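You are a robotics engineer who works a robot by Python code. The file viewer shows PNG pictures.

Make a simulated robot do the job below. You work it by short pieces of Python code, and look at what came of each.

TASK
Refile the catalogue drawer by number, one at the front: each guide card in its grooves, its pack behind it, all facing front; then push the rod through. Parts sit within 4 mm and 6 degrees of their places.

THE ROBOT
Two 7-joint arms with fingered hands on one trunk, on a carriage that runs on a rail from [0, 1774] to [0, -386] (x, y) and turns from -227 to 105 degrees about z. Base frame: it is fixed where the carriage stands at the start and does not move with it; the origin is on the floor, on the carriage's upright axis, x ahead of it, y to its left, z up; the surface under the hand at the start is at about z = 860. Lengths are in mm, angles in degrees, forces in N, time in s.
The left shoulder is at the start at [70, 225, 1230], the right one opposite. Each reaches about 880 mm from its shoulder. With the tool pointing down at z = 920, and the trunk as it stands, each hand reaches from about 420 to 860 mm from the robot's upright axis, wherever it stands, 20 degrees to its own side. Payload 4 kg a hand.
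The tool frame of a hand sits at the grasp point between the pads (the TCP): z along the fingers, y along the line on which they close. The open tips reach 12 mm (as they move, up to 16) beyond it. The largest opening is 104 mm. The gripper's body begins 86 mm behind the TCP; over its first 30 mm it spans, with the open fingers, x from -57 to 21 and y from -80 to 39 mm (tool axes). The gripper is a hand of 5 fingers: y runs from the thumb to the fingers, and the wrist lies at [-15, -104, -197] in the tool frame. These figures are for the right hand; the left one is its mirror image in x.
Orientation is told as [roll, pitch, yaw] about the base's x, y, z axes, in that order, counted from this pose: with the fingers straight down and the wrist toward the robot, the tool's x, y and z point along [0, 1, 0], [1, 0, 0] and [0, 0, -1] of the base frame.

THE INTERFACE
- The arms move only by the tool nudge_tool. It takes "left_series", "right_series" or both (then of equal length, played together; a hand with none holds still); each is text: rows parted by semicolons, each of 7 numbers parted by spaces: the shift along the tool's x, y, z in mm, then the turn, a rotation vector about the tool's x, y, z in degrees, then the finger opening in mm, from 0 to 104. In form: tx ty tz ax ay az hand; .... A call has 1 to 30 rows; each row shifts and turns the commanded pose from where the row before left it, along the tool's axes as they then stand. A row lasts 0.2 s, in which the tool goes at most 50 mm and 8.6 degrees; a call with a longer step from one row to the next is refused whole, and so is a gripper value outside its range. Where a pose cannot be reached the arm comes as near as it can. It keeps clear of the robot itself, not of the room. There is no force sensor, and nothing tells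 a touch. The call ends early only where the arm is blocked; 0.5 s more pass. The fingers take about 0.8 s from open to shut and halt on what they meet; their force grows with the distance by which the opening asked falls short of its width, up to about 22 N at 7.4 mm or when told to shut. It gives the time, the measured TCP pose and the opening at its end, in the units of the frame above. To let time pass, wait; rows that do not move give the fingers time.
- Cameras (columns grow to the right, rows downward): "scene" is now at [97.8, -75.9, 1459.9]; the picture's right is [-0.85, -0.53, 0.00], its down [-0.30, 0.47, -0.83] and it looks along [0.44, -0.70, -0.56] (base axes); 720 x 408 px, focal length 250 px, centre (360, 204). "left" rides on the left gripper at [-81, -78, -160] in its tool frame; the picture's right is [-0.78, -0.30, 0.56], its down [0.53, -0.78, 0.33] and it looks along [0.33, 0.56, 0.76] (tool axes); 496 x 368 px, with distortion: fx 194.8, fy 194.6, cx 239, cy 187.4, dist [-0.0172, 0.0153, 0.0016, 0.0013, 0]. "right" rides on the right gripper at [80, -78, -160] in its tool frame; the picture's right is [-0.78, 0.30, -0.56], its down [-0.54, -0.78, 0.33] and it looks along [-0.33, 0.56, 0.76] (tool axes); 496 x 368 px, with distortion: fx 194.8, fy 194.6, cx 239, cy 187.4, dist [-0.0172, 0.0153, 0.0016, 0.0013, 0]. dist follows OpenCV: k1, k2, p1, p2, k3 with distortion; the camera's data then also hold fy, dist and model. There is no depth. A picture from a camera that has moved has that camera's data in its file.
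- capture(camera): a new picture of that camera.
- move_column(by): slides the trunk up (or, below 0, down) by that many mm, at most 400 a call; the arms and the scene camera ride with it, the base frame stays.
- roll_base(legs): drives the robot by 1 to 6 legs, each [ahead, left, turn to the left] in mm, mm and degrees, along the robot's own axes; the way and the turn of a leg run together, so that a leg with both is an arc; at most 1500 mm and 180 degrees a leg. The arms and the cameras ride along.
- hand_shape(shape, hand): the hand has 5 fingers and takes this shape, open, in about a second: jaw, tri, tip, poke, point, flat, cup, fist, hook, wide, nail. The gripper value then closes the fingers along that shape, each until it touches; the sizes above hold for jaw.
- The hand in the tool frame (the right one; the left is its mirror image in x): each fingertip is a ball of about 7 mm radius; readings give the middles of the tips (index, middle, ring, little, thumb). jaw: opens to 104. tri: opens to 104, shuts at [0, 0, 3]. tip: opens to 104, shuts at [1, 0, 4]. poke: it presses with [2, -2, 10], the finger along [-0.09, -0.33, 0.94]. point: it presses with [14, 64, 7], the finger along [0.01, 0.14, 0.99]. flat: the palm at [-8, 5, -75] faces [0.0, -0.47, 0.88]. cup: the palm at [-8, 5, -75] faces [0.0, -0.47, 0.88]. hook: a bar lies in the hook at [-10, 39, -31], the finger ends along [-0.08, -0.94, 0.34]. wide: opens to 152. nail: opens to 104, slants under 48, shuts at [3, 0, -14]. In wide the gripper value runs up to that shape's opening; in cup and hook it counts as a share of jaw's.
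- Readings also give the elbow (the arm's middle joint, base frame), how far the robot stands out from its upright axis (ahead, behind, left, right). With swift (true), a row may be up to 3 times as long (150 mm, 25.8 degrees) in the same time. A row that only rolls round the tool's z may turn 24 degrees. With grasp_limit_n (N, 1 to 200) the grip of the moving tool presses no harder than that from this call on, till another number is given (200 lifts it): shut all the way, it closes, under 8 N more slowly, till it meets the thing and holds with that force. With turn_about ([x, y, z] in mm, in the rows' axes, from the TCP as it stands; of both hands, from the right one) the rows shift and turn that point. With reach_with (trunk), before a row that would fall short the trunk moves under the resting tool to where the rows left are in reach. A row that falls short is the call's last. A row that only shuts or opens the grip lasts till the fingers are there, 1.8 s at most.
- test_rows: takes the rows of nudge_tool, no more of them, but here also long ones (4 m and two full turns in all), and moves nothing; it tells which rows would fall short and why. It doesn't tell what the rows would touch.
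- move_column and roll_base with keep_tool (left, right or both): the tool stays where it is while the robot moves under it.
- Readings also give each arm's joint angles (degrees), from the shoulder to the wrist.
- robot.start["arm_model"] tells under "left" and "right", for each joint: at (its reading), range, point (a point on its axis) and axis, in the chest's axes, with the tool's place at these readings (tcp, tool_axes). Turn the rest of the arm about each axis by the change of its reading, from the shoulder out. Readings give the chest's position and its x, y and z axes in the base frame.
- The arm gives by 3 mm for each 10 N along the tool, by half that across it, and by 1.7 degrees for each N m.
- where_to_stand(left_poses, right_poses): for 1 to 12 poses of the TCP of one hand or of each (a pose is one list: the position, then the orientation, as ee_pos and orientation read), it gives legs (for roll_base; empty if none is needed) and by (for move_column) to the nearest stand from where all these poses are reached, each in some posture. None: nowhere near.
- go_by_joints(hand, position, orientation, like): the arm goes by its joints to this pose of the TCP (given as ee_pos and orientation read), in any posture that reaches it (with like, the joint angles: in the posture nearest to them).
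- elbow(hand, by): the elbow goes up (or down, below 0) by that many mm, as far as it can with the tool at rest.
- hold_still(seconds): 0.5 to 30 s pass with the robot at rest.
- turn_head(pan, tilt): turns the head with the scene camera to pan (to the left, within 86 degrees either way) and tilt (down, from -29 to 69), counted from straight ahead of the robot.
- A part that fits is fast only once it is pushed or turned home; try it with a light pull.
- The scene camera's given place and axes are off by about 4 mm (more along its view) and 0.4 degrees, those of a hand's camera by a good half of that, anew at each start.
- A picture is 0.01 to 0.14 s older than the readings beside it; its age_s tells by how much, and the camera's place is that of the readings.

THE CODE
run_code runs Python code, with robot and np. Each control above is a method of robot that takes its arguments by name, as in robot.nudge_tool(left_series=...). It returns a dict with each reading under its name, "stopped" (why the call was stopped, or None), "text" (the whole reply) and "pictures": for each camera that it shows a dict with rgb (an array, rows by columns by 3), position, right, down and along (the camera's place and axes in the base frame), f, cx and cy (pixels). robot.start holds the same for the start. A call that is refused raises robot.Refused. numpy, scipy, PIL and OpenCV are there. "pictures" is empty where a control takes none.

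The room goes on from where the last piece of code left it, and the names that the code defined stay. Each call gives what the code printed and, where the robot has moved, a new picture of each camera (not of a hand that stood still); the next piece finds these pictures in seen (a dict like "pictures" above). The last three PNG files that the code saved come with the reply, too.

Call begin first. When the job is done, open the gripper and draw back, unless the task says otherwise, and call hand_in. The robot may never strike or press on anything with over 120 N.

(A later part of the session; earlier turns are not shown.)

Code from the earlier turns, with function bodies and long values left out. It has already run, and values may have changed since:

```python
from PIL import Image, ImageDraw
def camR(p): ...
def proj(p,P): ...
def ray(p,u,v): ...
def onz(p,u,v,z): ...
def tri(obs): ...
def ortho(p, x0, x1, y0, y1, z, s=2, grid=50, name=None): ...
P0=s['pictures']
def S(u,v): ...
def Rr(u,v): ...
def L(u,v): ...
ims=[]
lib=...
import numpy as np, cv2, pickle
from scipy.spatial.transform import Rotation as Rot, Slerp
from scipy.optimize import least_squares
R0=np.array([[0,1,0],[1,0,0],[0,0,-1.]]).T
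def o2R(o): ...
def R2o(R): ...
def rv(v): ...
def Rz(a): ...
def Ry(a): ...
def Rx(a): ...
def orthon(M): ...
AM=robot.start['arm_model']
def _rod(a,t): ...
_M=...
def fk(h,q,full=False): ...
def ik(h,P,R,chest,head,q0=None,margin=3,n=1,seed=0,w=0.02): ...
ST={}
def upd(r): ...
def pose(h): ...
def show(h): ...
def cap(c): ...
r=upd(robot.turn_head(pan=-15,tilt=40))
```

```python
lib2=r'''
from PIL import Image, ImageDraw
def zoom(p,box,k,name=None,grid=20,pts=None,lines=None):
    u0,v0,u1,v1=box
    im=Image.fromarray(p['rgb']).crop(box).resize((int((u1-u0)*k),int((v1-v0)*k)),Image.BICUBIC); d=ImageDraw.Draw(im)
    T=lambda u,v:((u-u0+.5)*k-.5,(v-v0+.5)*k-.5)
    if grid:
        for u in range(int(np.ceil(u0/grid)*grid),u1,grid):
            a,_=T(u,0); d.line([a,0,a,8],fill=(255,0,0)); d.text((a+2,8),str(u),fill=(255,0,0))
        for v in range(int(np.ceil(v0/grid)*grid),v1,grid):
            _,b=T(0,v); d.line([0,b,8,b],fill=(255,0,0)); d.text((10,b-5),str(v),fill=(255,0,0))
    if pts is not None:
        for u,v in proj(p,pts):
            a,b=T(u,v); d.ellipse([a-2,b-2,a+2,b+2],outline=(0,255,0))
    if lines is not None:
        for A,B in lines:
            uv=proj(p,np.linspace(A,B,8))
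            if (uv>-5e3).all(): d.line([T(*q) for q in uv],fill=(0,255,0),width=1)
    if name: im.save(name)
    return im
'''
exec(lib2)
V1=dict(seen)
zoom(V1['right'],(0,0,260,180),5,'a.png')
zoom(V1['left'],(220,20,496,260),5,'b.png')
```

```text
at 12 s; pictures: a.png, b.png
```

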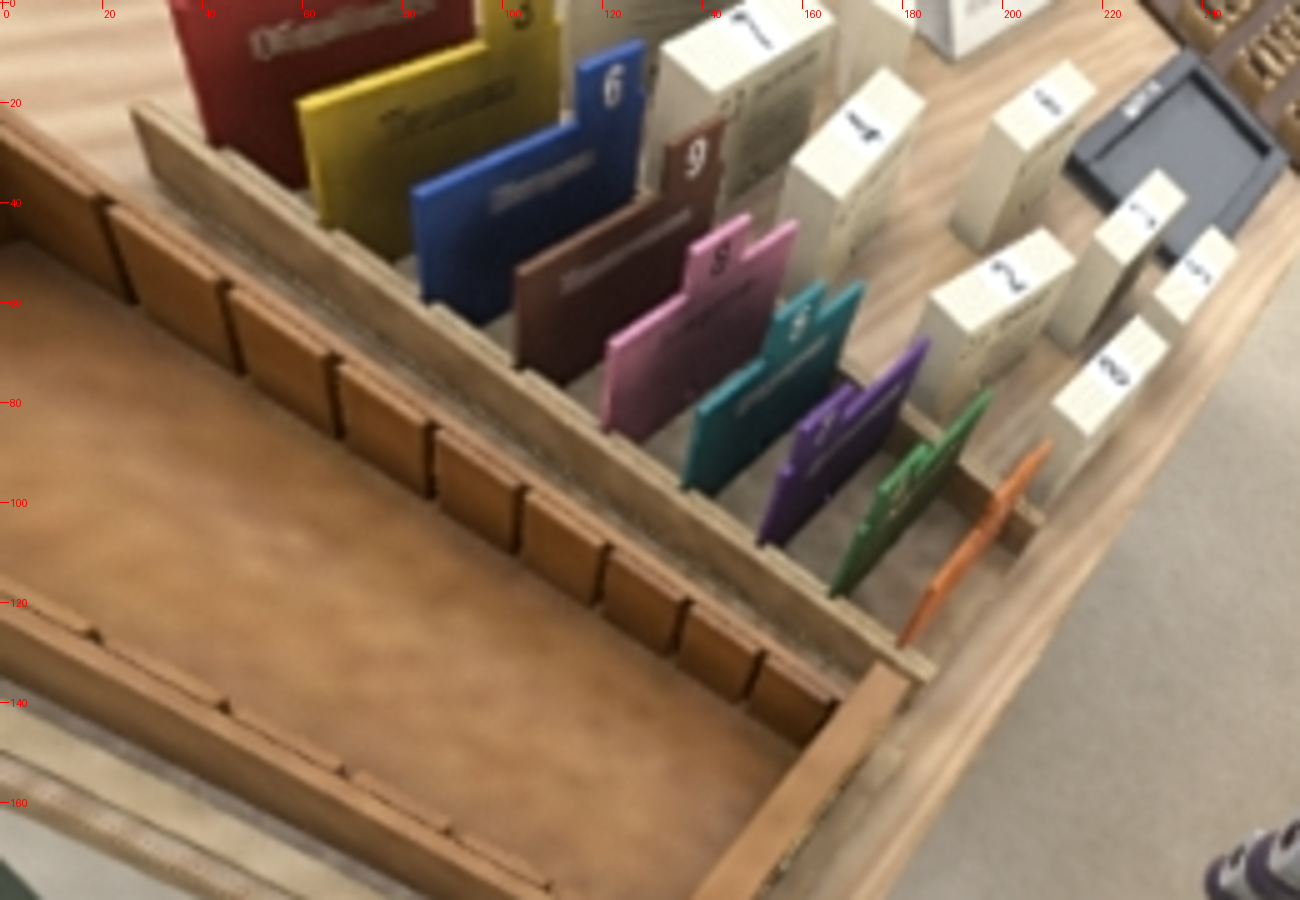

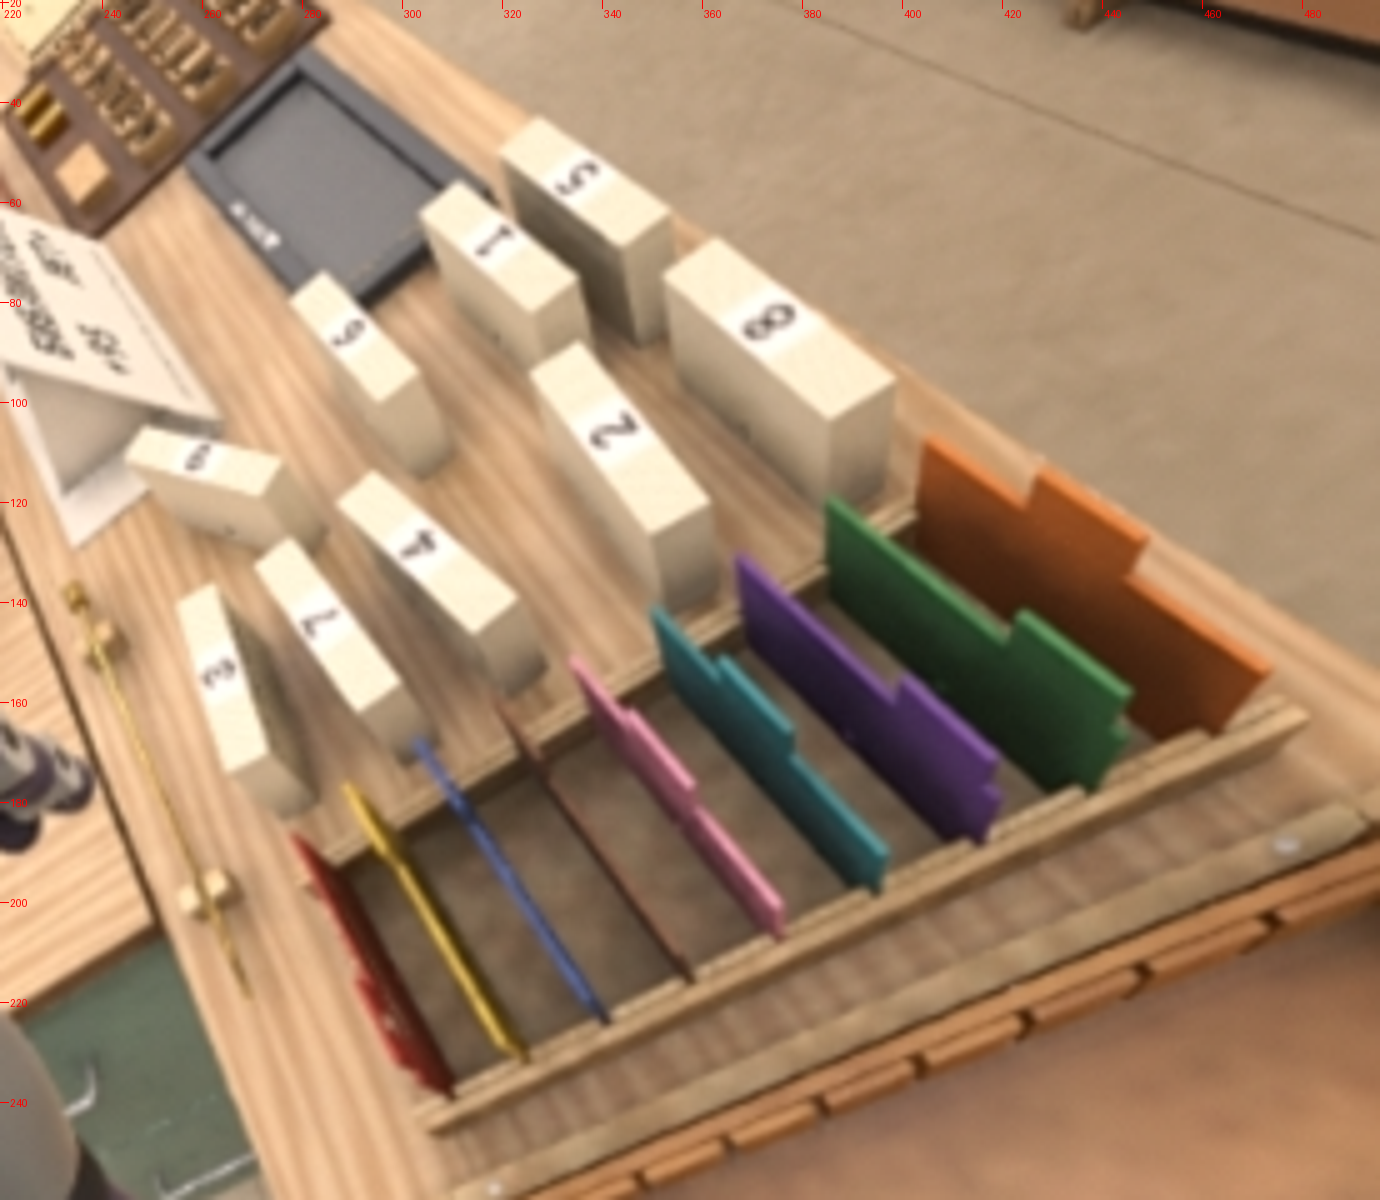

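```python
lib3=r'''
CAMT={'right':(np.array([80.,-78,-160]),orthon(np.array([[-0.7763,0.2976,-0.5557],[-0.5353,-0.7769,0.3317],[-0.333,0.555,0.7623]]))),
      'left':(np.array([-81.,-78,-160]),orthon(np.array([[-0.7763,-0.2976,0.5557],[0.5353,-0.7769,0.3317],[0.333,0.555,0.7623]])))}
GR={'left':104.,'right':104.}
def rows_for(P,R,wps,step=25,astep=6,g0=104):
    rows=[];g=g0
    for w in wps:
        P1=np.array(w[0],float) if w[0] is not None else P; R1=w[1] if w[1] is not None else R
        if len(w)>2 and w[2] is not None: g=w[2]
        dr=Rot.from_matrix(R.T@R1).as_rotvec()
        n=max(1,int(np.ceil(max(np.linalg.norm(P1-P)/step,np.degrees(np.linalg.norm(dr))/astep)-1e-6)))
        dP=(P1-P)/n; dR=Rot.from_rotvec(dr/n).as_matrix()
        for i in range(n):
            rows.append(list(R.T@dP)+list(np.degrees(dr/n))+[g]); P=P+dP; R=R@dR
    return rows
def fmt(rows): return '; '.join(' '.join('%.3f'%x for x in r) for r in rows)
def test(h,wps):
    P,R=pose(h); rows=rows_for(P,R,wps,step=4000,astep=90,g0=GR[h])
    return robot.test_rows(**{h+'_series':fmt(rows)})['text']
def move(h,wps,step=25,astep=6,check=True,quiet=False,**kw):
    P,R=pose(h); rows=rows_for(P,R,wps,step,astep,GR[h])
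    if check:
        t=test(h,wps)
        if not t.startswith('every row is in reach'): raise RuntimeError('NOT MOVED: '+t)
    for i in range(0,len(rows),30):
        r=upd(robot.nudge_tool(**{h+'_series':fmt(rows[i:i+30])},**kw)); GR[h]=rows[i:i+30][-1][6]
        if r['stopped']: show(h); raise RuntimeError('STOPPED: '+str(r['stopped']))
    if not quiet: show(h)
    return r
def grip(h,g,n=2,**kw):
    GR[h]=g
    return upd(robot.nudge_tool(**{h+'_series':fmt([[0,0,0,0,0,0,g]]*n)},**kw))
def cam2tool(h,C,T,roll,px=None):
    # camera at C, with T at pixel px; roll about the line of sight (0: picture's down is base down)
    a=np.array(T,float)-C; a/=np.linalg.norm(a)
    r=np.cross(a,[0,0,1.]); 
    if np.linalg.norm(r)<1e-3: r=np.array([0,-1.,0])
    r/=np.linalg.norm(r); d=np.cross(a,r)
    Rc=rv(a*roll)@np.array([r,d,a]).T
    if px is not None:
        v=np.array([(px[0]-239)/194.8,(px[1]-187.4)/194.6,1]); v/=np.linalg.norm(v)
        ax=np.cross(v,[0,0,1.]); Rc=Rc@Rot.from_rotvec(ax/np.linalg.norm(ax)*np.arccos(v[2])).as_matrix()
    t,M=CAMT[h]; R=Rc@M; return np.array(C,float)-R@t,R
def heading(): 
    a=ST['chest axes']; return np.degrees(np.arctan2(a[0][1],a[0][0]))
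def ikc(h,P,R,q0=None,n=1,**k):
    return ik(h,P,R,np.array(ST['chest position']),heading(),q0=ST[h+'_joint angles'] if q0 is None else q0,n=n,**k)
'''
exec(lib3)
print(ST['chest axes'],heading())
h='right'
for C,T in [([620,-900,1080],[700,-600,900]),([530,-900,950],[530,-740,880]),([450,-750,1100],[530,-600,880])]:
  print(C)
  for roll in range(-90,91,30):
    P,R=cam2tool(h,np.array(C,float),T,roll,(170,130)); e,q=ikc(h,P,R)[0]
    print(roll,P,R2o(R),round(e,1),q)
```

```text
[[1.0, 0.0082, 0.0], [-0.0082, 1.0, 0.0001], [0.0001, -0.0001, 1.0]] 0.46981486207897166
[620, -900, 1080]
-90 [ 747.  -755.8 1045.8] [-49.3  -6.8 113.2] 10.3 [  80.6   28.9  -12.4    7.3   80.   -94.8 -151.7]
-60 [ 756.8 -784.6 1002.3] [-25.8 -19.1  92.5] 40.1 [  78.6   30.4  -27.9    7.    93.8  -88.5 -125. ]
-30 [ 739.9 -807.1  957.2] [  1.7 -21.3  67.5] 56.6 [ 74.9  31.5 -23.2   7.   87.9 -86.4 -99. ]
0 [ 700.8 -817.3  922.7] [ 27.3 -12.7  44.6] 56.6 [ 71.   32.9 -15.9   7.   79.9 -87.6 -72.7]
30 [ 649.9 -812.5  908.1] [47.4  3.7 27.6] 40.1 [ 67.4  34.4 -13.4   7.   77.3 -91.6 -45.8]
60 [ 600.9 -794.   917.2] [63.3 24.5 16.3] 10.0 [ 64.9  35.4 -10.5   7.   75.  -97.8 -18.1]
90 [ 567.  -766.7  947.7] [78.3 47.5 10. ] 0.0 [  43.1   32.7   14.5   43.6   68.  -110.8   28.9]
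[530, -900, 950]
-90 [ 615.5 -725.2  935.4] [-53.3 -11.9 128.7] 0.1 [  44.4   29.2    9.1   45.2   84.1 -112.  -149.2]
-60 [ 632.4 -745.4  889.3] [-27.9 -25.2 108.2] 4.6 [  63.5   29.8   -2.9    7.6   76.9 -104.8 -141.8]
-30 [ 621.9 -766.3  841.6] [  2.7 -27.7  82. ] 29.9 [  60.9   31.6  -26.2    7.2   97.9  -98.6 -116.1]
0 [ 586.7 -782.2  805.1] [ 30.7 -18.3  58.6] 41.2 [ 57.   32.8 -28.1   7.   98.1 -97.1 -90.8]
30 [ 536.4 -789.   789.6] [52.2 -0.7 42.7] 36.4 [  52.5   33.1   -6.4    7.    75.6 -100.2  -65.1]
60 [ 484.3 -784.8  799.3] [69.3 21.1 33.5] 16.0 [  48.9   34.6   -4.8    7.1   73.7 -104.9  -38.6]
90 [ 444.5 -770.7  831.5] [86.5 44.5 30.9] 0.0 [  30.1   37.4    0.8   35.1   83.9 -112.     4.5]
[450, -750, 1100]
-90 [ 594.4 -661.1 1003.4] [-35.6  10.7 100.5] 0.0 [ 34.6  37.7  -9.5  99.   70.9 -90.6 -91.1]
-60 [ 590.5 -704.2  972.6] [-19.3   2.2  78.4] 0.0 [ 33.7  37.5  -6.2  91.8  68.3 -91.6 -69.7]
-30 [ 561.8 -735.6  940.7] [-1.2  0.7 54.9] 0.0 [ 29.2  39.1  -2.3  88.9  67.4 -92.2 -46.3]
0 [ 516.  -746.9  916.4] [16.1  6.5 32. ] 0.0 [ 21.1  41.    2.8  91.2  68.2 -93.1 -20.1]
30 [ 465.2 -735.   906. ] [30.3 18.3 11.2] 0.0 [ 10.5  41.8   8.8  98.   70.1 -94.5   9.3]
60 [ 423.2 -703.1  912.5] [40.3 34.2 -8.3] 0.0 [  1.   40.   14.7 107.5  71.7 -97.1  41.4]
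90 [ 401.2 -659.8  934. ] [ 44.3  52.2 -29.5] 0.0 [  -3.6   35.5   18.3  117.5   72.3 -101.4   76.1]
at 12 s; pictures: none, as the robot has not moved
```

```python
def RG(yaw,tilt,lean=0): return Ry(-tilt)@Rx(lean)@o2R([0,0,yaw])   # tilt>0: fingers point to +x
print(RG(-90,30))
ax0=np.array([-1.,-386,0])
def best(h,P,R):
    # least shoulder-wrist distance over heading/height
    W=np.array(P)+R@np.array([15 if h=='left' else -15,-104,-197.])
    return np.hypot(*(W-ax0)[:2])-235.6,W
for name,P in [('5c',[1056,-731,925]),('5n',[1011,-731,925]),('1c',[1056,-670,925]),('6c',[1056,-580,925]),('9c',[1060,-480,925]),('8c',[890,-735,925]),('3c',[900,-425,925])]:
    print(name,[(t,round(best('left',P,RG(-90,t))[0])) for t in(0,15,30,45,60,75)],[(t,round(best('right',P,RG(-90,t))[0])) for t in(0,30,45,60)])
w=robot.where_to_stand(left_poses=[[1011,-731,925]+list(R2o(RG(-90,60)))]); print(w['text'])
w=robot.where_to_stand(left_poses=[[1056,-731,925]+list(R2o(RG(-90,60)))]); print(w['text'])
w=robot.where_to_stand(left_poses=[[890,-731,925]+list(R2o(RG(-90,20)))]); print(w['text'])
```

```text
[[ 0.9  0.   0.5]
 [ 0.  -1.   0. ]
 [ 0.5  0.  -0.9]]
5c [(0, 863), (15, 813), (30, 765), (45, 723), (60, 690), (75, 668)] [(0, 834), (30, 740), (45, 703), (60, 676)]
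5n [(0, 819), (15, 769), (30, 722), (45, 680), (60, 647), (75, 624)] [(0, 790), (30, 697), (45, 660), (60, 632)]
1c [(0, 851), (15, 801), (30, 752), (45, 710), (60, 676), (75, 653)] [(0, 822), (30, 727), (45, 689), (60, 662)]
6c [(0, 840), (15, 789), (30, 740), (45, 697), (60, 663), (75, 640)] [(0, 810), (30, 714), (45, 676), (60, 648)]
9c [(0, 840), (15, 789), (30, 740), (45, 697), (60, 662), (75, 639)] [(0, 810), (30, 714), (45, 676), (60, 647)]
8c [(0, 703), (15, 653), (30, 606), (45, 565), (60, 532), (75, 510)] [(0, 674), (30, 582), (45, 545), (60, 518)]
3c [(0, 683), (15, 631), (30, 582), (45, 539), (60, 505), (75, 482)] [(0, 653), (30, 557), (45, 518), (60, 490)]
legs: None
by: None
legs: None
by: None
legs: None
by: None
at 12 s; pictures: scene
```

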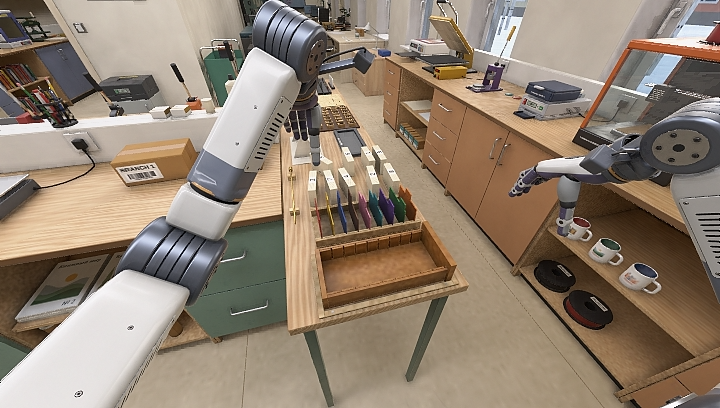

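```python
for h,yaw in [('left',-90),('left',-45),('right',90),('right',45),('right',-90)]:
    for P in ([530,-450,1010],[530,-600,1010],[530,-730,1010],[700,-450,1010],[700,-730,1010]):
        o=[]
        for hd in (-60,-45,-30,-15,0,20):
            e,q=ik(h,P,RG(yaw,0),np.array([-1,-386,1230.]),hd,q0=ST[h+'_joint angles'],n=2)[0]
            o.append('%d:%s'%(hd,'ok(e%d,w%d)'%(q[3],q[5]) if e<1 else '%d'%e))
        print(h,yaw,P,o)
```

```text
left -90 [530, -450, 1010] ['-60:ok(e129,w19)', '-45:ok(e124,w17)', '-30:ok(e114,w-111)', '-15:ok(e101,w-103)', '0:ok(e85,w-99)', '20:ok(e60,w-89)']
left -90 [530, -600, 1010] ['-60:ok(e121,w-46)', '-45:ok(e111,w-104)', '-30:ok(e98,w-97)', '-15:ok(e82,w-92)', '0:ok(e63,w-88)', '20:58']
left -90 [530, -730, 1010] ['-60:ok(e105,w-100)', '-45:ok(e92,w-93)', '-30:ok(e75,w-87)', '-15:ok(e53,w-81)', '0:39', '20:155']
left -90 [700, -450, 1010] ['-60:ok(e92,w39)', '-45:ok(e85,w-110)', '-30:ok(e72,w-101)', '-15:ok(e51,w-95)', '0:8', '20:84']
left -90 [700, -730, 1010] ['-60:ok(e68,w-92)', '-45:ok(e49,w-84)', '-30:10', '-15:60', '0:122', '20:234']
left -45 [530, -450, 1010] ['-60:14', '-45:ok(e137,w-111)', '-30:ok(e127,w-106)', '-15:ok(e115,w-99)', '0:ok(e101,w-93)', '20:ok(e81,w-85)']
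left -45 [530, -600, 1010] ['-60:ok(e133,w-111)', '-45:ok(e122,w-106)', '-30:ok(e109,w-100)', '-15:ok(e95,w-93)', '0:ok(e79,w-85)', '20:42']
left -45 [530, -730, 1010] ['-60:ok(e114,w-106)', '-45:ok(e100,w-99)', '-30:ok(e85,w-91)', '-15:ok(e66,w-82)', '0:32', '20:147']
left -45 [700, -450, 1010] ['-60:ok(e110,w-110)', '-45:ok(e103,w-67)', '-30:ok(e92,w-91)', '-15:ok(e76,w-84)', '0:ok(e55,w-76)', '20:37']
left -45 [700, -730, 1010] ['-60:ok(e85,w-88)', '-45:ok(e69,w-81)', '-30:ok(e44,w-70)', '-15:23', '0:95', '20:213']
right 90 [530, -450, 1010] ['-60:129', '-45:45', '-30:ok(e56,w-97)', '-15:ok(e77,w-104)', '0:ok(e93,w72)', '20:ok(e111,w-103)']
right 90 [530, -600, 1010] ['-60:93', '-45:15', '-30:ok(e54,w-108)', '-15:ok(e76,w79)', '0:ok(e92,w-111)', '20:ok(e107,w-104)']
right 90 [530, -730, 1010] ['-60:94', '-45:30', '-30:ok(e38,w-111)', '-15:ok(e65,w90)', '0:ok(e81,w89)', '20:ok(e93,w59)']
right 90 [700, -450, 1010] ['-60:260', '-45:174', '-30:97', '-15:39', '0:ok(e29,w82)', '20:ok(e66,w79)']
right 90 [700, -730, 1010] ['-60:230', '-45:161', '-30:110', '-15:61', '0:18', '20:ok(e42,w98)']
right 45 [530, -450, 1010] ['-60:84', '-45:ok(e64,w-56)', '-30:ok(e81,w-90)', '-15:ok(e97,w-94)', '0:ok(e111,w-83)', '20:ok(e127,w-96)']
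right 45 [530, -600, 1010] ['-60:34', '-45:ok(e62,w-87)', '-30:ok(e81,w-92)', '-15:ok(e98,w17)', '0:ok(e111,w-75)', '20:ok(e124,w-85)']
right 45 [530, -730, 1010] ['-60:30', '-45:ok(e48,w67)', '-30:ok(e72,w-95)', '-15:ok(e89,w64)', '0:ok(e101,w-95)', '20:ok(e111,w-94)']
right 45 [700, -450, 1010] ['-60:214', '-45:125', '-30:42', '-15:ok(e39,w58)', '0:ok(e66,w-85)', '20:ok(e89,w-81)']
right 45 [700, -730, 1010] ['-60:171', '-45:98', '-30:45', '-15:ok(e18,w71)', '0:ok(e55,w-90)', '20:ok(e74,w-89)']
right -90 [530, -450, 1010] ['-60:208', '-45:133', '-30:53', '-15:ok(e65,w-111)', '0:ok(e83,w-111)', '20:ok(e104,w-87)']
right -90 [530, -600, 1010] ['-60:130', '-45:49', '-30:ok(e64,w-111)', '-15:ok(e82,w-111)', '0:ok(e98,w-111)', '20:ok(e116,w-111)']
right -90 [530, -730, 1010] ['-60:83', '-45:2', '-30:ok(e68,w-111)', '-15:ok(e86,w-111)', '0:ok(e101,w-106)', '20:ok(e117,w-89)']
right -90 [700, -450, 1010] ['-60:312', '-45:231', '-30:148', '-15:70', '0:7', '20:ok(e60,w-111)']
right -90 [700, -730, 1010] ['-60:216', '-45:135', '-30:64', '-15:12', '0:ok(e49,w-102)', '20:ok(e75,w-102)']
at 12 s; pictures: none, as the robot has not moved
```

```python
r=upd(robot.roll_base(legs=[[0,0,-35]])); print(ST['robot x, y, heading'],ST['chest position'],heading()); show('left'); show('right')
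SV=[]
def snap(h,tag=''):
    p=cap(h); p=dict(p); p['h']=h; p['tag']=tag
    if h!='scene': p['tcp'],p['R']=pose(h)
    SV.append(p); return p
print(test('left',[([560,-600,1120],RG(-45,0))]))
print(test('left',[([560,-600,1120],RG(-90,0))]))
```

```text
[-2.4, -383.2, -33.6] [1.0, -383.4, 1229.9] -33.667821058639916
left pos [490.9, -771.2, 1201.2] ori [-0.1, 0.0, -33.5] open 103.6 q [77.5, -9.5, -36.1, 75.6, 17.9, -113.2, 41.1] elb [420.6, -472.4, 1172.9] chest [1.0, -383.4, 1229.9] t 13.8 stop None
right pos [82.0, -983.2, 1123.3] ori [0.0, 0.0, -33.6] open 103.7 q [-2.6, 64.8, 41.3, 124.2, 73.4, -99.7, 16.3] elb [-234.0, -874.3, 1094.8] chest [1.0, -383.4, 1229.9] t 13.8 stop None
every row is in reach
left fingertips at the last pose, as now bent (base frame): [[596.0, -646.0, 1118.0], [609.0, -634.0, 1117.0], [621.0, -623.0, 1121.0], [630.0, -610.0, 1140.0], [518.0, -558.0, 1120.0]]
every row is in reach
left fingertips at the last pose, as now bent (base frame): [[553.0, -658.0, 1118.0], [570.0, -659.0, 1117.0], [587.0, -660.0, 1121.0], [602.0, -657.0, 1140.0], [559.0, -541.0, 1120.0]]
at 14 s; pictures: scene, right, left
```

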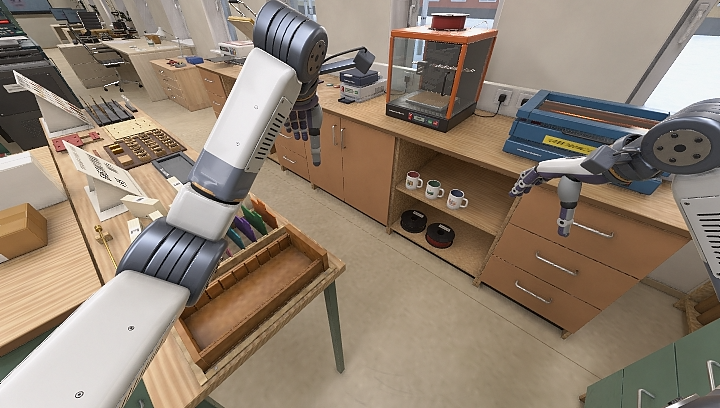

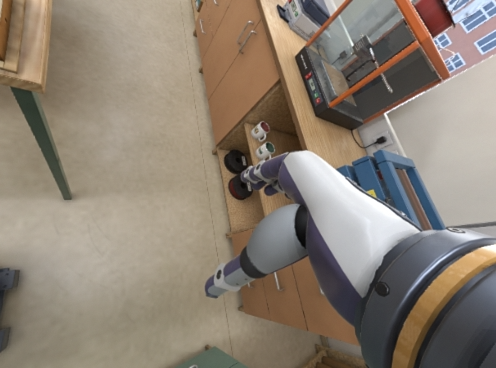

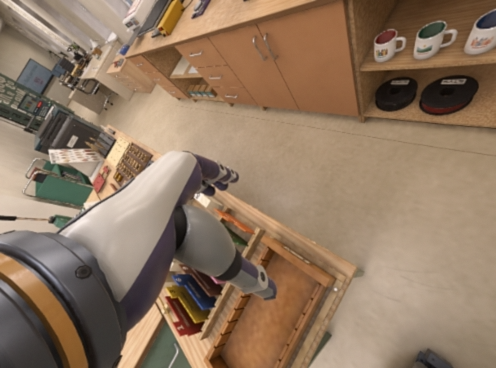

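```python
n0=len(SV)
for P,R in [([540,-600,1120],RG(-60,0)),([540,-450,1040],RG(-75,0)),([560,-560,1010],RG(-90,0)),([680,-450,1040],RG(-60,10)),([760,-480,1050],RG(-30,10)),([800,-560,1050],RG(-45,20))]:
    try:
        move('left',[(P,R)]); snap('left')
    except RuntimeError as e: print(e)
def sheet(ps,name,cols=3,k=1):
    ims=[q['rgb'] for q in ps]
    while len(ims)%cols: ims.append(np.zeros_like(ims[0]))
    im=Image.fromarray(np.vstack([np.hstack(ims[i:i+cols]) for i in range(0,len(ims),cols)]))
    if k!=1: im=im.resize((int(im.width*k),int(im.height*k)),Image.BICUBIC)
    im.save(name)
sheet(SV[n0:],'a.png')
```

```text
left pos [538.3, -601.2, 1121.6] ori [0.2, -0.1, -60.2] open 103.6 q [63.6, 29.5, -37.6, 107.4, 54.1, -99.2, 25.4] elb [502.6, -257.5, 1109.6] chest [0.2, -383.3, 1228.6] t 16.0 stop None
left pos [538.1, -447.2, 1039.5] ori [-0.2, 0.0, -75.2] open 104.0 q [35.5, 56.0, -20.1, 121.1, 73.6, -83.3, 1.7] elb [443.1, -78.5, 1077.9] chest [0.2, -382.9, 1228.6] t 17.8 stop None
left pos [563.6, -561.7, 1009.2] ori [-0.2, 0.3, -89.7] open 104.0 q [49.0, 37.3, -33.8, 100.2, 70.1, -84.0, -15.3] elb [475.0, -191.1, 1060.9] chest [0.3, -383.0, 1228.6] t 20.0 stop None
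left pos [679.7, -448.9, 1041.6] ori [8.6, -5.0, -60.5] open 104.0 q [42.7, 51.9, -24.1, 103.6, 57.6, -76.6, -1.2] elb [462.2, -107.1, 1081.0] chest [0.3, -383.0, 1228.6] t 21.8 stop None
left pos [759.4, -479.7, 1052.4] ori [4.9, -8.7, -30.2] open 104.0 q [52.1, 40.1, -28.6, 90.2, 33.1, -80.7, 22.7] elb [485.4, -184.3, 1082.2] chest [0.4, -383.5, 1228.6] t 23.5 stop None
left pos [800.3, -561.1, 1048.1] ori [14.9, -14.3, -46.9] open 104.0 q [58.8, 31.7, -35.4, 75.5, 30.9, -65.2, 6.0] elb [495.6, -240.3, 1089.1] chest [0.2, -383.0, 1228.6] t 25.5 stop None
at 26 s; pictures: scene, left, a.png
```

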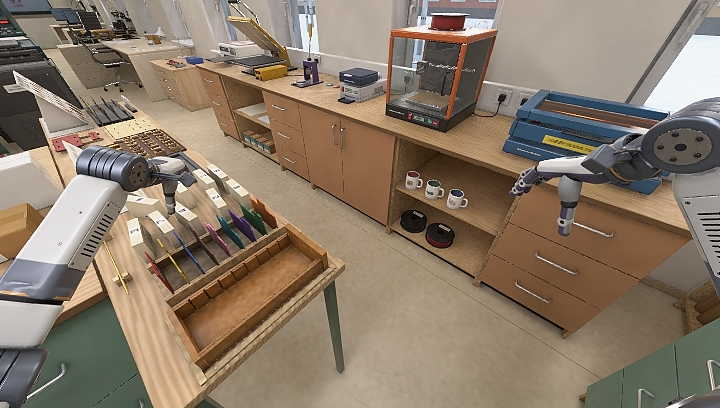

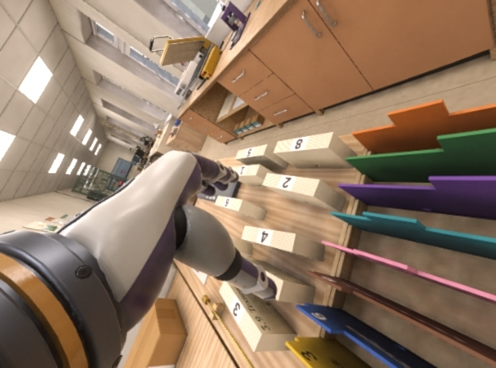

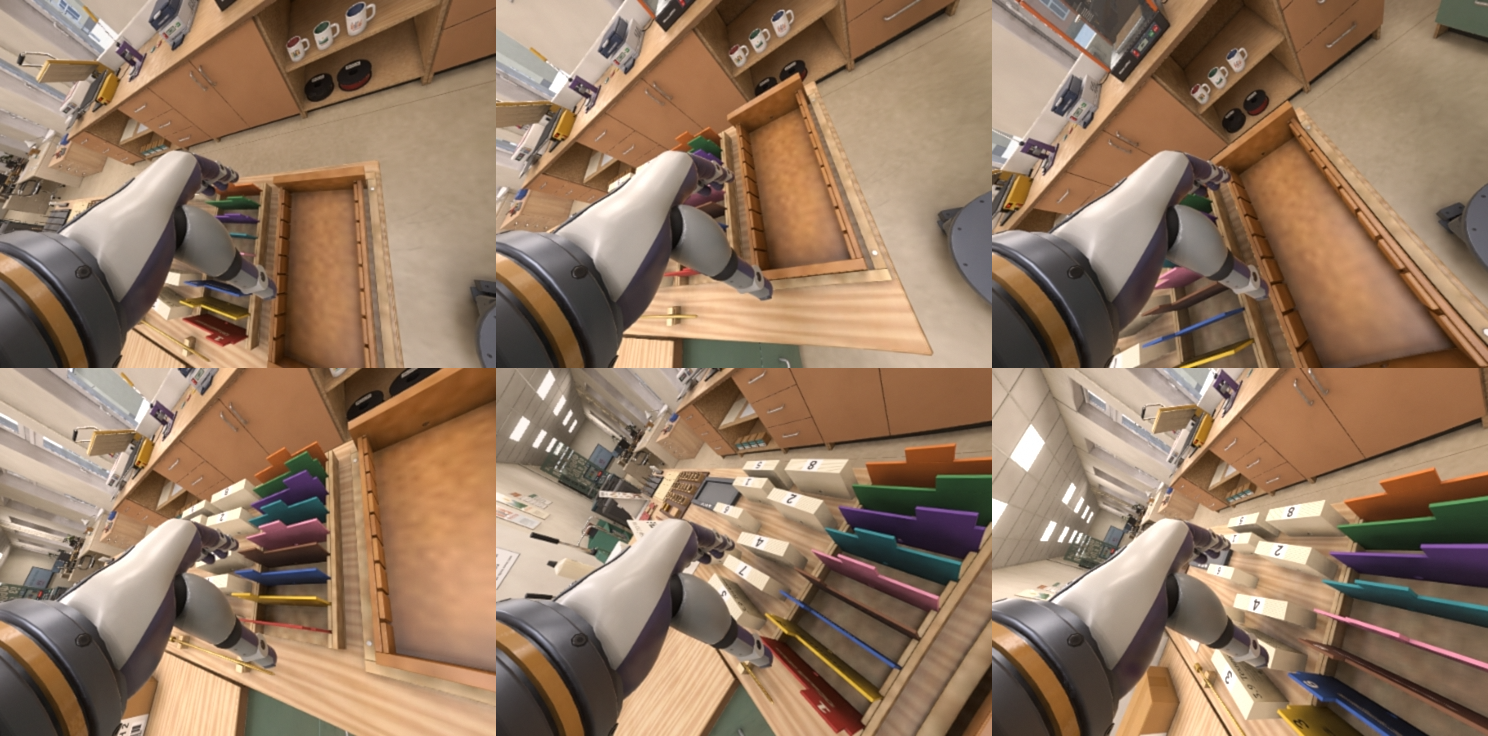

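```python
move('left',[([620,-400,1120],RG(-60,0))]); snap('left')
n0=len(SV)
for P,R in [([380,-850,1100],RG(20,0)),([450,-740,1040],RG(45,0)),([470,-660,1020],RG(60,10)),([480,-560,1030],RG(30,20)),([520,-740,1030],RG(45,25))]:
    try:
        move('right',[(P,R)]); snap('right')
    except RuntimeError as e: print(e)
sheet(SV[n0:],'a.png')
```

```text
left pos [620.5, -401.3, 1119.9] ori [0.1, 0.0, -59.9] open 104.0 q [47.2, 58.1, -16.4, 109.7, 74.1, -92.2, 5.5] elb [465.2, -79.5, 1117.1] chest [0.4, -384.8, 1231.6] t 28.3 stop None
right pos [381.5, -849.6, 1099.5] ori [0.0, 0.3, 19.9] open 103.7 q [60.8, 38.4, -34.9, 98.1, 75.4, -90.1, -10.0] elb [24.5, -916.7, 1115.2] chest [0.8, -383.1, 1233.5] t 31.7 stop None
right pos [448.8, -739.2, 1038.6] ori [0.2, 0.0, 45.1] open 103.7 q [60.6, 22.8, -43.5, 88.5, 77.2, -87.3, -28.5] elb [103.0, -867.0, 1087.6] chest [1.2, -383.0, 1233.5] t 33.3 stop None
right pos [468.6, -661.8, 1020.6] ori [-8.9, -4.9, 60.3] open 103.7 q [56.9, 17.3, -46.6, 92.3, 75.3, -80.5, -39.6] elb [119.7, -836.9, 1064.2] chest [0.8, -383.1, 1233.5] t 34.5 stop None
right pos [480.3, -560.1, 1032.5] ori [-10.0, -17.6, 31.8] open 103.7 q [46.6, 10.0, -51.3, 111.4, 36.9, -72.2, 3.5] elb [118.5, -788.2, 1010.4] chest [0.7, -383.1, 1233.5] t 36.2 stop None
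right pos [518.4, -739.7, 1032.3] ori [-18.4, -17.1, 47.5] open 103.7 q [54.9, 24.1, -44.5, 90.2, 72.7, -60.6, -40.7] elb [85.6, -863.4, 1060.2] chest [0.4, -383.0, 1229.8] t 38.3 stop None
at 38 s; pictures: scene, right, left, a.png
```

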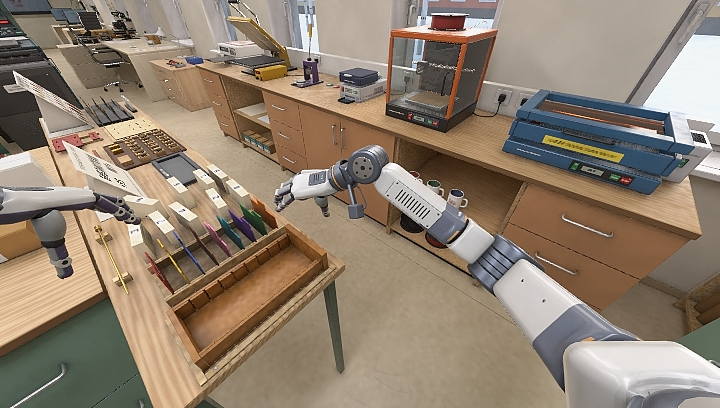

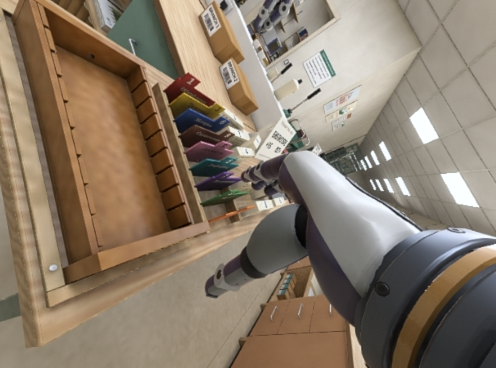

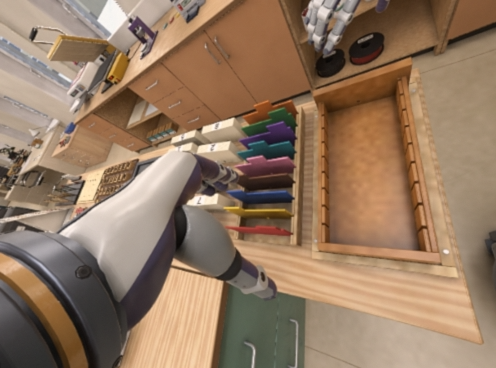

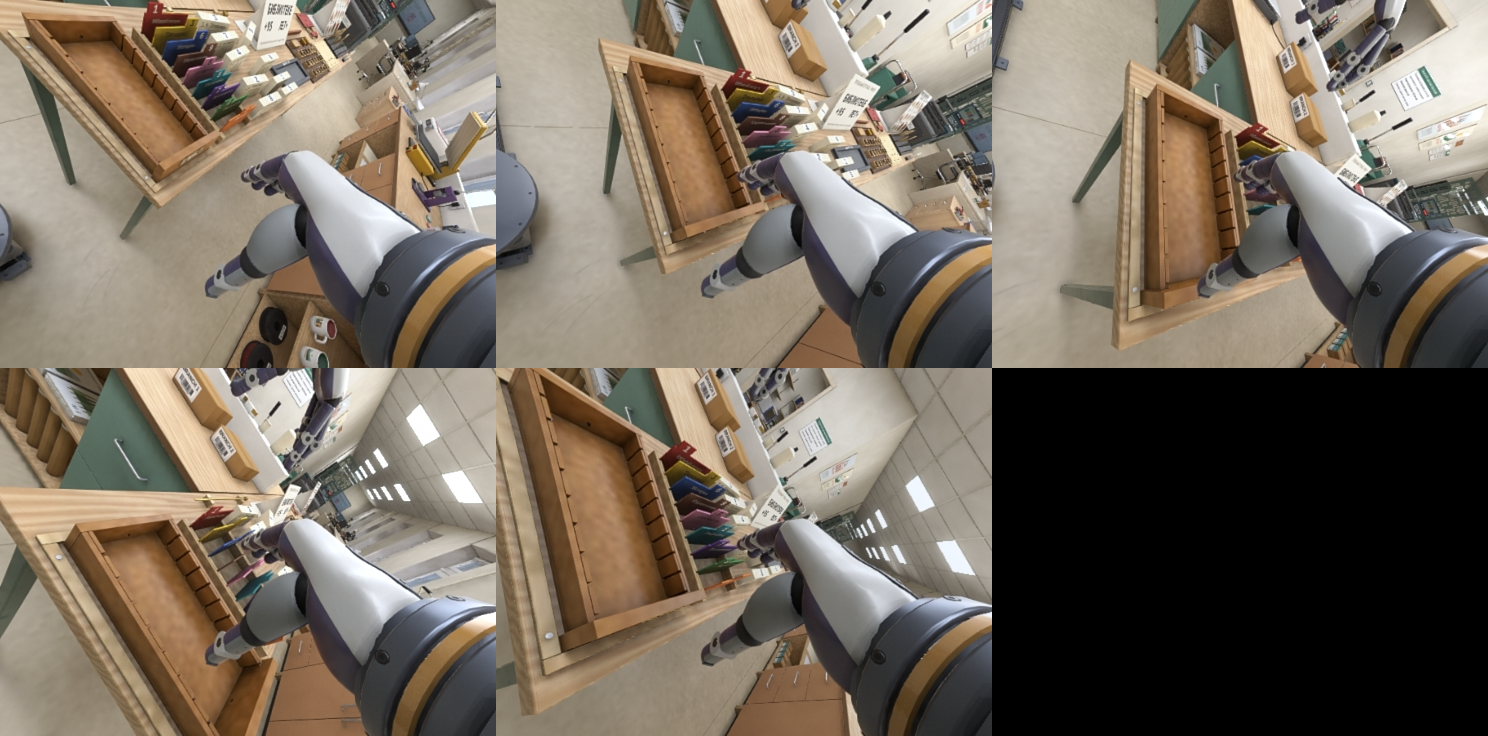

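```python
import itertools
from scipy.sparse import lil_matrix
snap('left'); snap('scene')
mR=np.full((368,496),255,np.uint8); cv2.fillPoly(mR,[np.array([[235,170],[290,143],[325,150],[425,222],[496,222],[496,368],[355,368],[300,270],[255,290],[205,305],[198,280],[245,235],[280,200],[240,192]])],0)
mL=np.full((368,496),255,np.uint8); cv2.fillPoly(mL,[np.array([[245,170],[190,143],[155,150],[55,222],[0,222],[0,368],[125,368],[180,270],[225,290],[275,305],[282,280],[235,235],[200,205],[243,192]])],0)
sift=cv2.SIFT_create(contrastThreshold=0.015)
def feats(p):
    if 'kp' in p: return
    g=cv2.cvtColor(p['rgb'],cv2.COLOR_RGB2GRAY); m={'left':mL,'right':mR}.get(p['h'])
    k,d=sift.detectAndCompute(g,m); d=np.sqrt(d/(d.sum(1,keepdims=True)+1e-9))
    p['kp']=np.array([a.pt for a in k])-0.25; p['des']=d.astype(np.float32)
    K=np.array([[p['f'],0,p['cx']],[0,p.get('fy',p['f']),p['cy']],[0,0,1.]])
    xy=cv2.undistortPoints(p['kp'][:,None,:],K,np.array(p.get('dist',np.zeros(5)),float))[:,0]
    p['xy']=xy
views=list(SV)
for VV in (P0,V1):
    for h in VV: q=dict(VV[h]); q['h']=h; views.append(q)
for p in views: feats(p)
print([len(p['kp']) for p in views])
def match(a,b,tol=0.02):
    ra=np.c_[a['xy'],np.ones(len(a['xy']))]@camR(a); rb=np.c_[b['xy'],np.ones(len(b['xy']))]@camR(b)
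    ra/=np.linalg.norm(ra,axis=1,keepdims=True); rb/=np.linalg.norm(rb,axis=1,keepdims=True)
    t=b['position']-a['position']
    if np.linalg.norm(t)<30: return []
    t=t/np.linalg.norm(t); n=np.cross(t,ra); n/=np.linalg.norm(n,axis=1,keepdims=True)
    E=np.abs(n@rb.T); D=np.sqrt(np.maximum(2-2*a['des']@b['des'].T,0))
    ok=(E<tol)&((ra@t)[:,None]>(rb@t)[None,:]-0.01)
    D2=np.where(ok,D,9); j=D2.argmin(1); i_=D2.argmin(0); srt=np.sort(D2,1); gmin=D.min(1)
    return [(i,j[i]) for i in range(len(j)) if i_[j[i]]==i and srt[i,0]<0.45 and srt[i,0]<0.75*srt[i,1] and srt[i,0]<=gmin[i]*1.1]
par={}
def find(x):
    while par.setdefault(x,x)!=x: x=par[x]
    return x
for i,j in itertools.combinations(range(len(views)),2):
    for a,b in match(views[i],views[j]): par[find((i,a))]=find((j,b))
tr={}
for x in list(par): tr.setdefault(find(x),[]).append(x)
tracks=[];Xs=[]
for t in tr.values():
    if len(set(v for v,_ in t))<len(t) or len(t)<3: continue
    X,e=tri([(views[v],*views[v]['kp'][k]) for v,k in t])
    if max(e)<4 and np.linalg.norm(X-[500,-500,900])<5000: tracks.append(t);Xs.append(X)
Xs=np.array(Xs); print(len(tracks),sum(len(t) for t in tracks),(np.linalg.norm(Xs-[600,-550,900],axis=1)<500).sum())
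print(np.bincount([v for t in tracks for v,_ in t]))
```

```text
[1157, 1004, 1059, 1054, 1313, 982, 1217, 1167, 979, 878, 1076, 1025, 1243, 1455, 1311, 1046, 1024, 1275, 1147, 1567]
810 3325 340
[229 233 161 208 144 133 316 196 161 105  78 138 291 131  76 217  31 145 218 114]
at 38 s; pictures: none, as the robot has not moved
```

```python
def bundle(views,tracks,Xs,sp=0.6,sr=0.12,it=15):
    H={'left':0,'right':1,'scene':2}; nv=len(views)
    vi=np.array([v for t in tracks for v,_ in t]); pi=np.array([i for i,t in enumerate(tracks) for _ in t])
    xy=np.array([views[v]['xy'][k] for t in tracks for v,k in t]); f=np.array([views[v]['f'] for v in vi])
    hi=np.array([H[p['h']] for p in views]); C0=np.array([p['position'] for p in views]); M0=np.array([orthon(camR(p)) for p in views])
    def cams(x):
        m=x[:18].reshape(3,6); d=x[18:18+6*nv].reshape(nv,6); tot=m[hi]+d
        C=C0+np.einsum('vji,vj->vi',M0,tot[:,:3]); M=np.einsum('vji,vjk->vik',Rot.from_rotvec(np.radians(tot[:,3:])).as_matrix(),M0)
        return C,M,m,d
    nc=18+6*nv; x=np.zeros(nc); X=Xs.copy()
    pw=np.r_[np.tile([1/2.5]*3+[1/.25]*3,2),[1/4]*3+[1/.4]*3,np.tile([1/sp]*3+[1/sr]*3,nv)]
    def res(x,X):
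        C,M,_,_=cams(x); c=np.einsum('oij,oj->oi',M[vi],X[pi]-C[vi]); return (c[:,:2]/c[:,2:]-xy)*f[:,None]/0.35
    import scipy.sparse as sps, scipy.sparse.linalg as spl
    no=len(vi)
    for k in range(it):
        r=res(x,X); w=1/np.sqrt(1+(r**2).sum(1)/4); rows=[];cols=[];vals=[]
        for j in range(6):
            dx=np.zeros(nc); dx[18+j::6]=1e-3; J=(res(x+dx,X)-r)/1e-3*w[:,None]
            for a in range(2):
                for col in (18+6*vi+j,6*hi[vi]+j): rows.append(2*np.arange(no)+a);cols.append(col);vals.append(J[:,a])
        for j in range(3):
            dX=np.zeros(3);dX[j]=1e-2; J=(res(x,X+dX)-r)/1e-2*w[:,None]
            for a in range(2): rows.append(2*np.arange(no)+a);cols.append(nc+3*pi+j);vals.append(J[:,a])
        J=sps.csr_matrix((np.concatenate(vals),(np.concatenate(rows),np.concatenate(cols))),shape=(2*no,nc+X.size))
        A=J.T@J+sps.diags(np.r_[pw**2,np.full(X.size,1e-7)]); g=J.T@(r*w[:,None]).ravel()+np.r_[pw**2*x,np.zeros(X.size)]
        d=spl.spsolve(A.tocsc(),-g); x+=d[:nc]; X+=d[nc:].reshape(-1,3)
    r=res(x,X)*0.35; print('median px',np.median(np.linalg.norm(r,axis=1)))
    return cams(x),X,r
(C,M,mnt,dv),X,rr=bundle(views,tracks,Xs)
np.set_printoptions(precision=2); print(mnt); print(dv)
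```

```text
median px 0.2649916612333818
[[-0.5  -1.01  0.63 -0.08  0.06 -0.06]
 [-0.06  1.41  0.03 -0.04  0.07  0.11]
 [ 1.83  1.66  5.52  0.05  0.02  0.04]]
[[ 0.49 -0.05 -0.43  0.19 -0.07  0.01]
 [ 0.21 -0.57 -0.38 -0.06 -0.03  0.  ]
 [-0.25  0.64 -0.22 -0.02 -0.   -0.07]
 [-0.36 -0.32 -0.09 -0.03  0.02 -0.  ]
 [ 0.39  0.24 -0.   -0.16  0.03 -0.03]
 [-0.28  0.29  0.54 -0.01  0.01 -0.03]
 [ 0.47 -0.12  0.01  0.01 -0.03  0.03]
 [ 0.01 -0.3  -0.33  0.07 -0.05 -0.05]
 [-0.61  0.42  0.38 -0.08 -0.04  0.01]
 [ 0.09  0.13  0.59  0.01  0.01 -0.07]
 [ 0.17 -0.34  0.73 -0.01 -0.04  0.04]
 [ 0.03  0.08 -1.29 -0.05 -0.02  0.08]
 [-0.67 -0.1  -0.27  0.01 -0.04  0.04]
 [-0.28 -0.31 -0.01  0.    0.02 -0.03]
 [ 0.11 -0.43  0.08 -0.04 -0.04  0.05]
 [ 0.12  0.56 -0.35  0.05  0.05  0.06]
 [-0.43 -0.29  0.59  0.07 -0.02  0.01]
 [ 0.21  0.77  0.05  0.04  0.03 -0.02]
 [ 0.18 -0.47  0.27  0.01  0.1  -0.05]
 [ 0.4   0.2   0.3  -0.02  0.14  0.01]]
at 38 s; pictures: none, as the robot has not moved
```

```python
MNT={'left':mnt[0].copy(),'right':mnt[1].copy(),'scene':mnt[2].copy()}
def setcam(p,C,M): p['position']=np.array(C); p['right'],p['down'],p['along']=np.array(M)
def corr(p,h):
    p=dict(p); p['h']=h; p['raw']=(p['position'].copy(),orthon(camR(p))); M0=p['raw'][1]; m=MNT[h]
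    setcam(p,p['position']+M0.T@m[:3],rv(m[3:]).T@M0); return p
for p,c_,m_ in zip(views,C,M):
    p['raw']=(p['position'].copy(),orthon(camR(p))); setcam(p,c_,m_)
MAPX=X.copy(); MAPT=tracks
def snap(h,tag=''):
    p=corr(cap(h),h); p['tag']=tag
    if h!='scene': p['tcp'],p['R']=pose(h)
    SV.append(p); return p
near=X[(X[:,0]>400)&(X[:,0]<1300)&(X[:,1]>-800)&(X[:,1]<-300)]
hh,ee=np.histogram(near[:,2],np.arange(845,965,2)); print([(int(a),int(b)) for a,b in zip(ee,hh) if b])
ims=[ortho(views[i],420,660,-790,-370,905,s=2.5,grid=20) for i in (2,12)]
Image.fromarray(np.hstack([np.array(i) for i in ims])).save('a.png')
ims=[ortho(views[i],420,660,-790,-370,905,s=2.5,grid=20) for i in (9,11)]
Image.fromarray(np.hstack([np.array(i) for i in ims])).save('b.png')
```

```text
[(845, 2), (849, 3), (851, 2), (855, 11), (857, 19), (859, 15), (861, 18), (863, 16), (865, 24), (867, 13), (869, 8), (871, 7), (873, 5), (875, 3), (877, 5), (879, 5), (881, 3), (883, 4), (885, 9), (887, 3), (889, 6), (891, 5), (893, 6), (895, 8), (897, 3), (899, 2), (901, 5), (903, 1), (905, 2), (907, 14), (909, 11), (911, 4), (913, 4), (915, 1), (919, 2), (921, 4), (923, 2), (925, 3), (927, 5), (929, 9), (931, 10), (933, 11), (935, 7), (937, 5), (939, 6), (941, 4), (943, 2), (945, 4), (947, 2), (949, 2), (951, 2), (953, 2), (955, 3), (957, 2), (959, 1), (961, 1)]
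at 38 s; pictures: a.png, b.png
```

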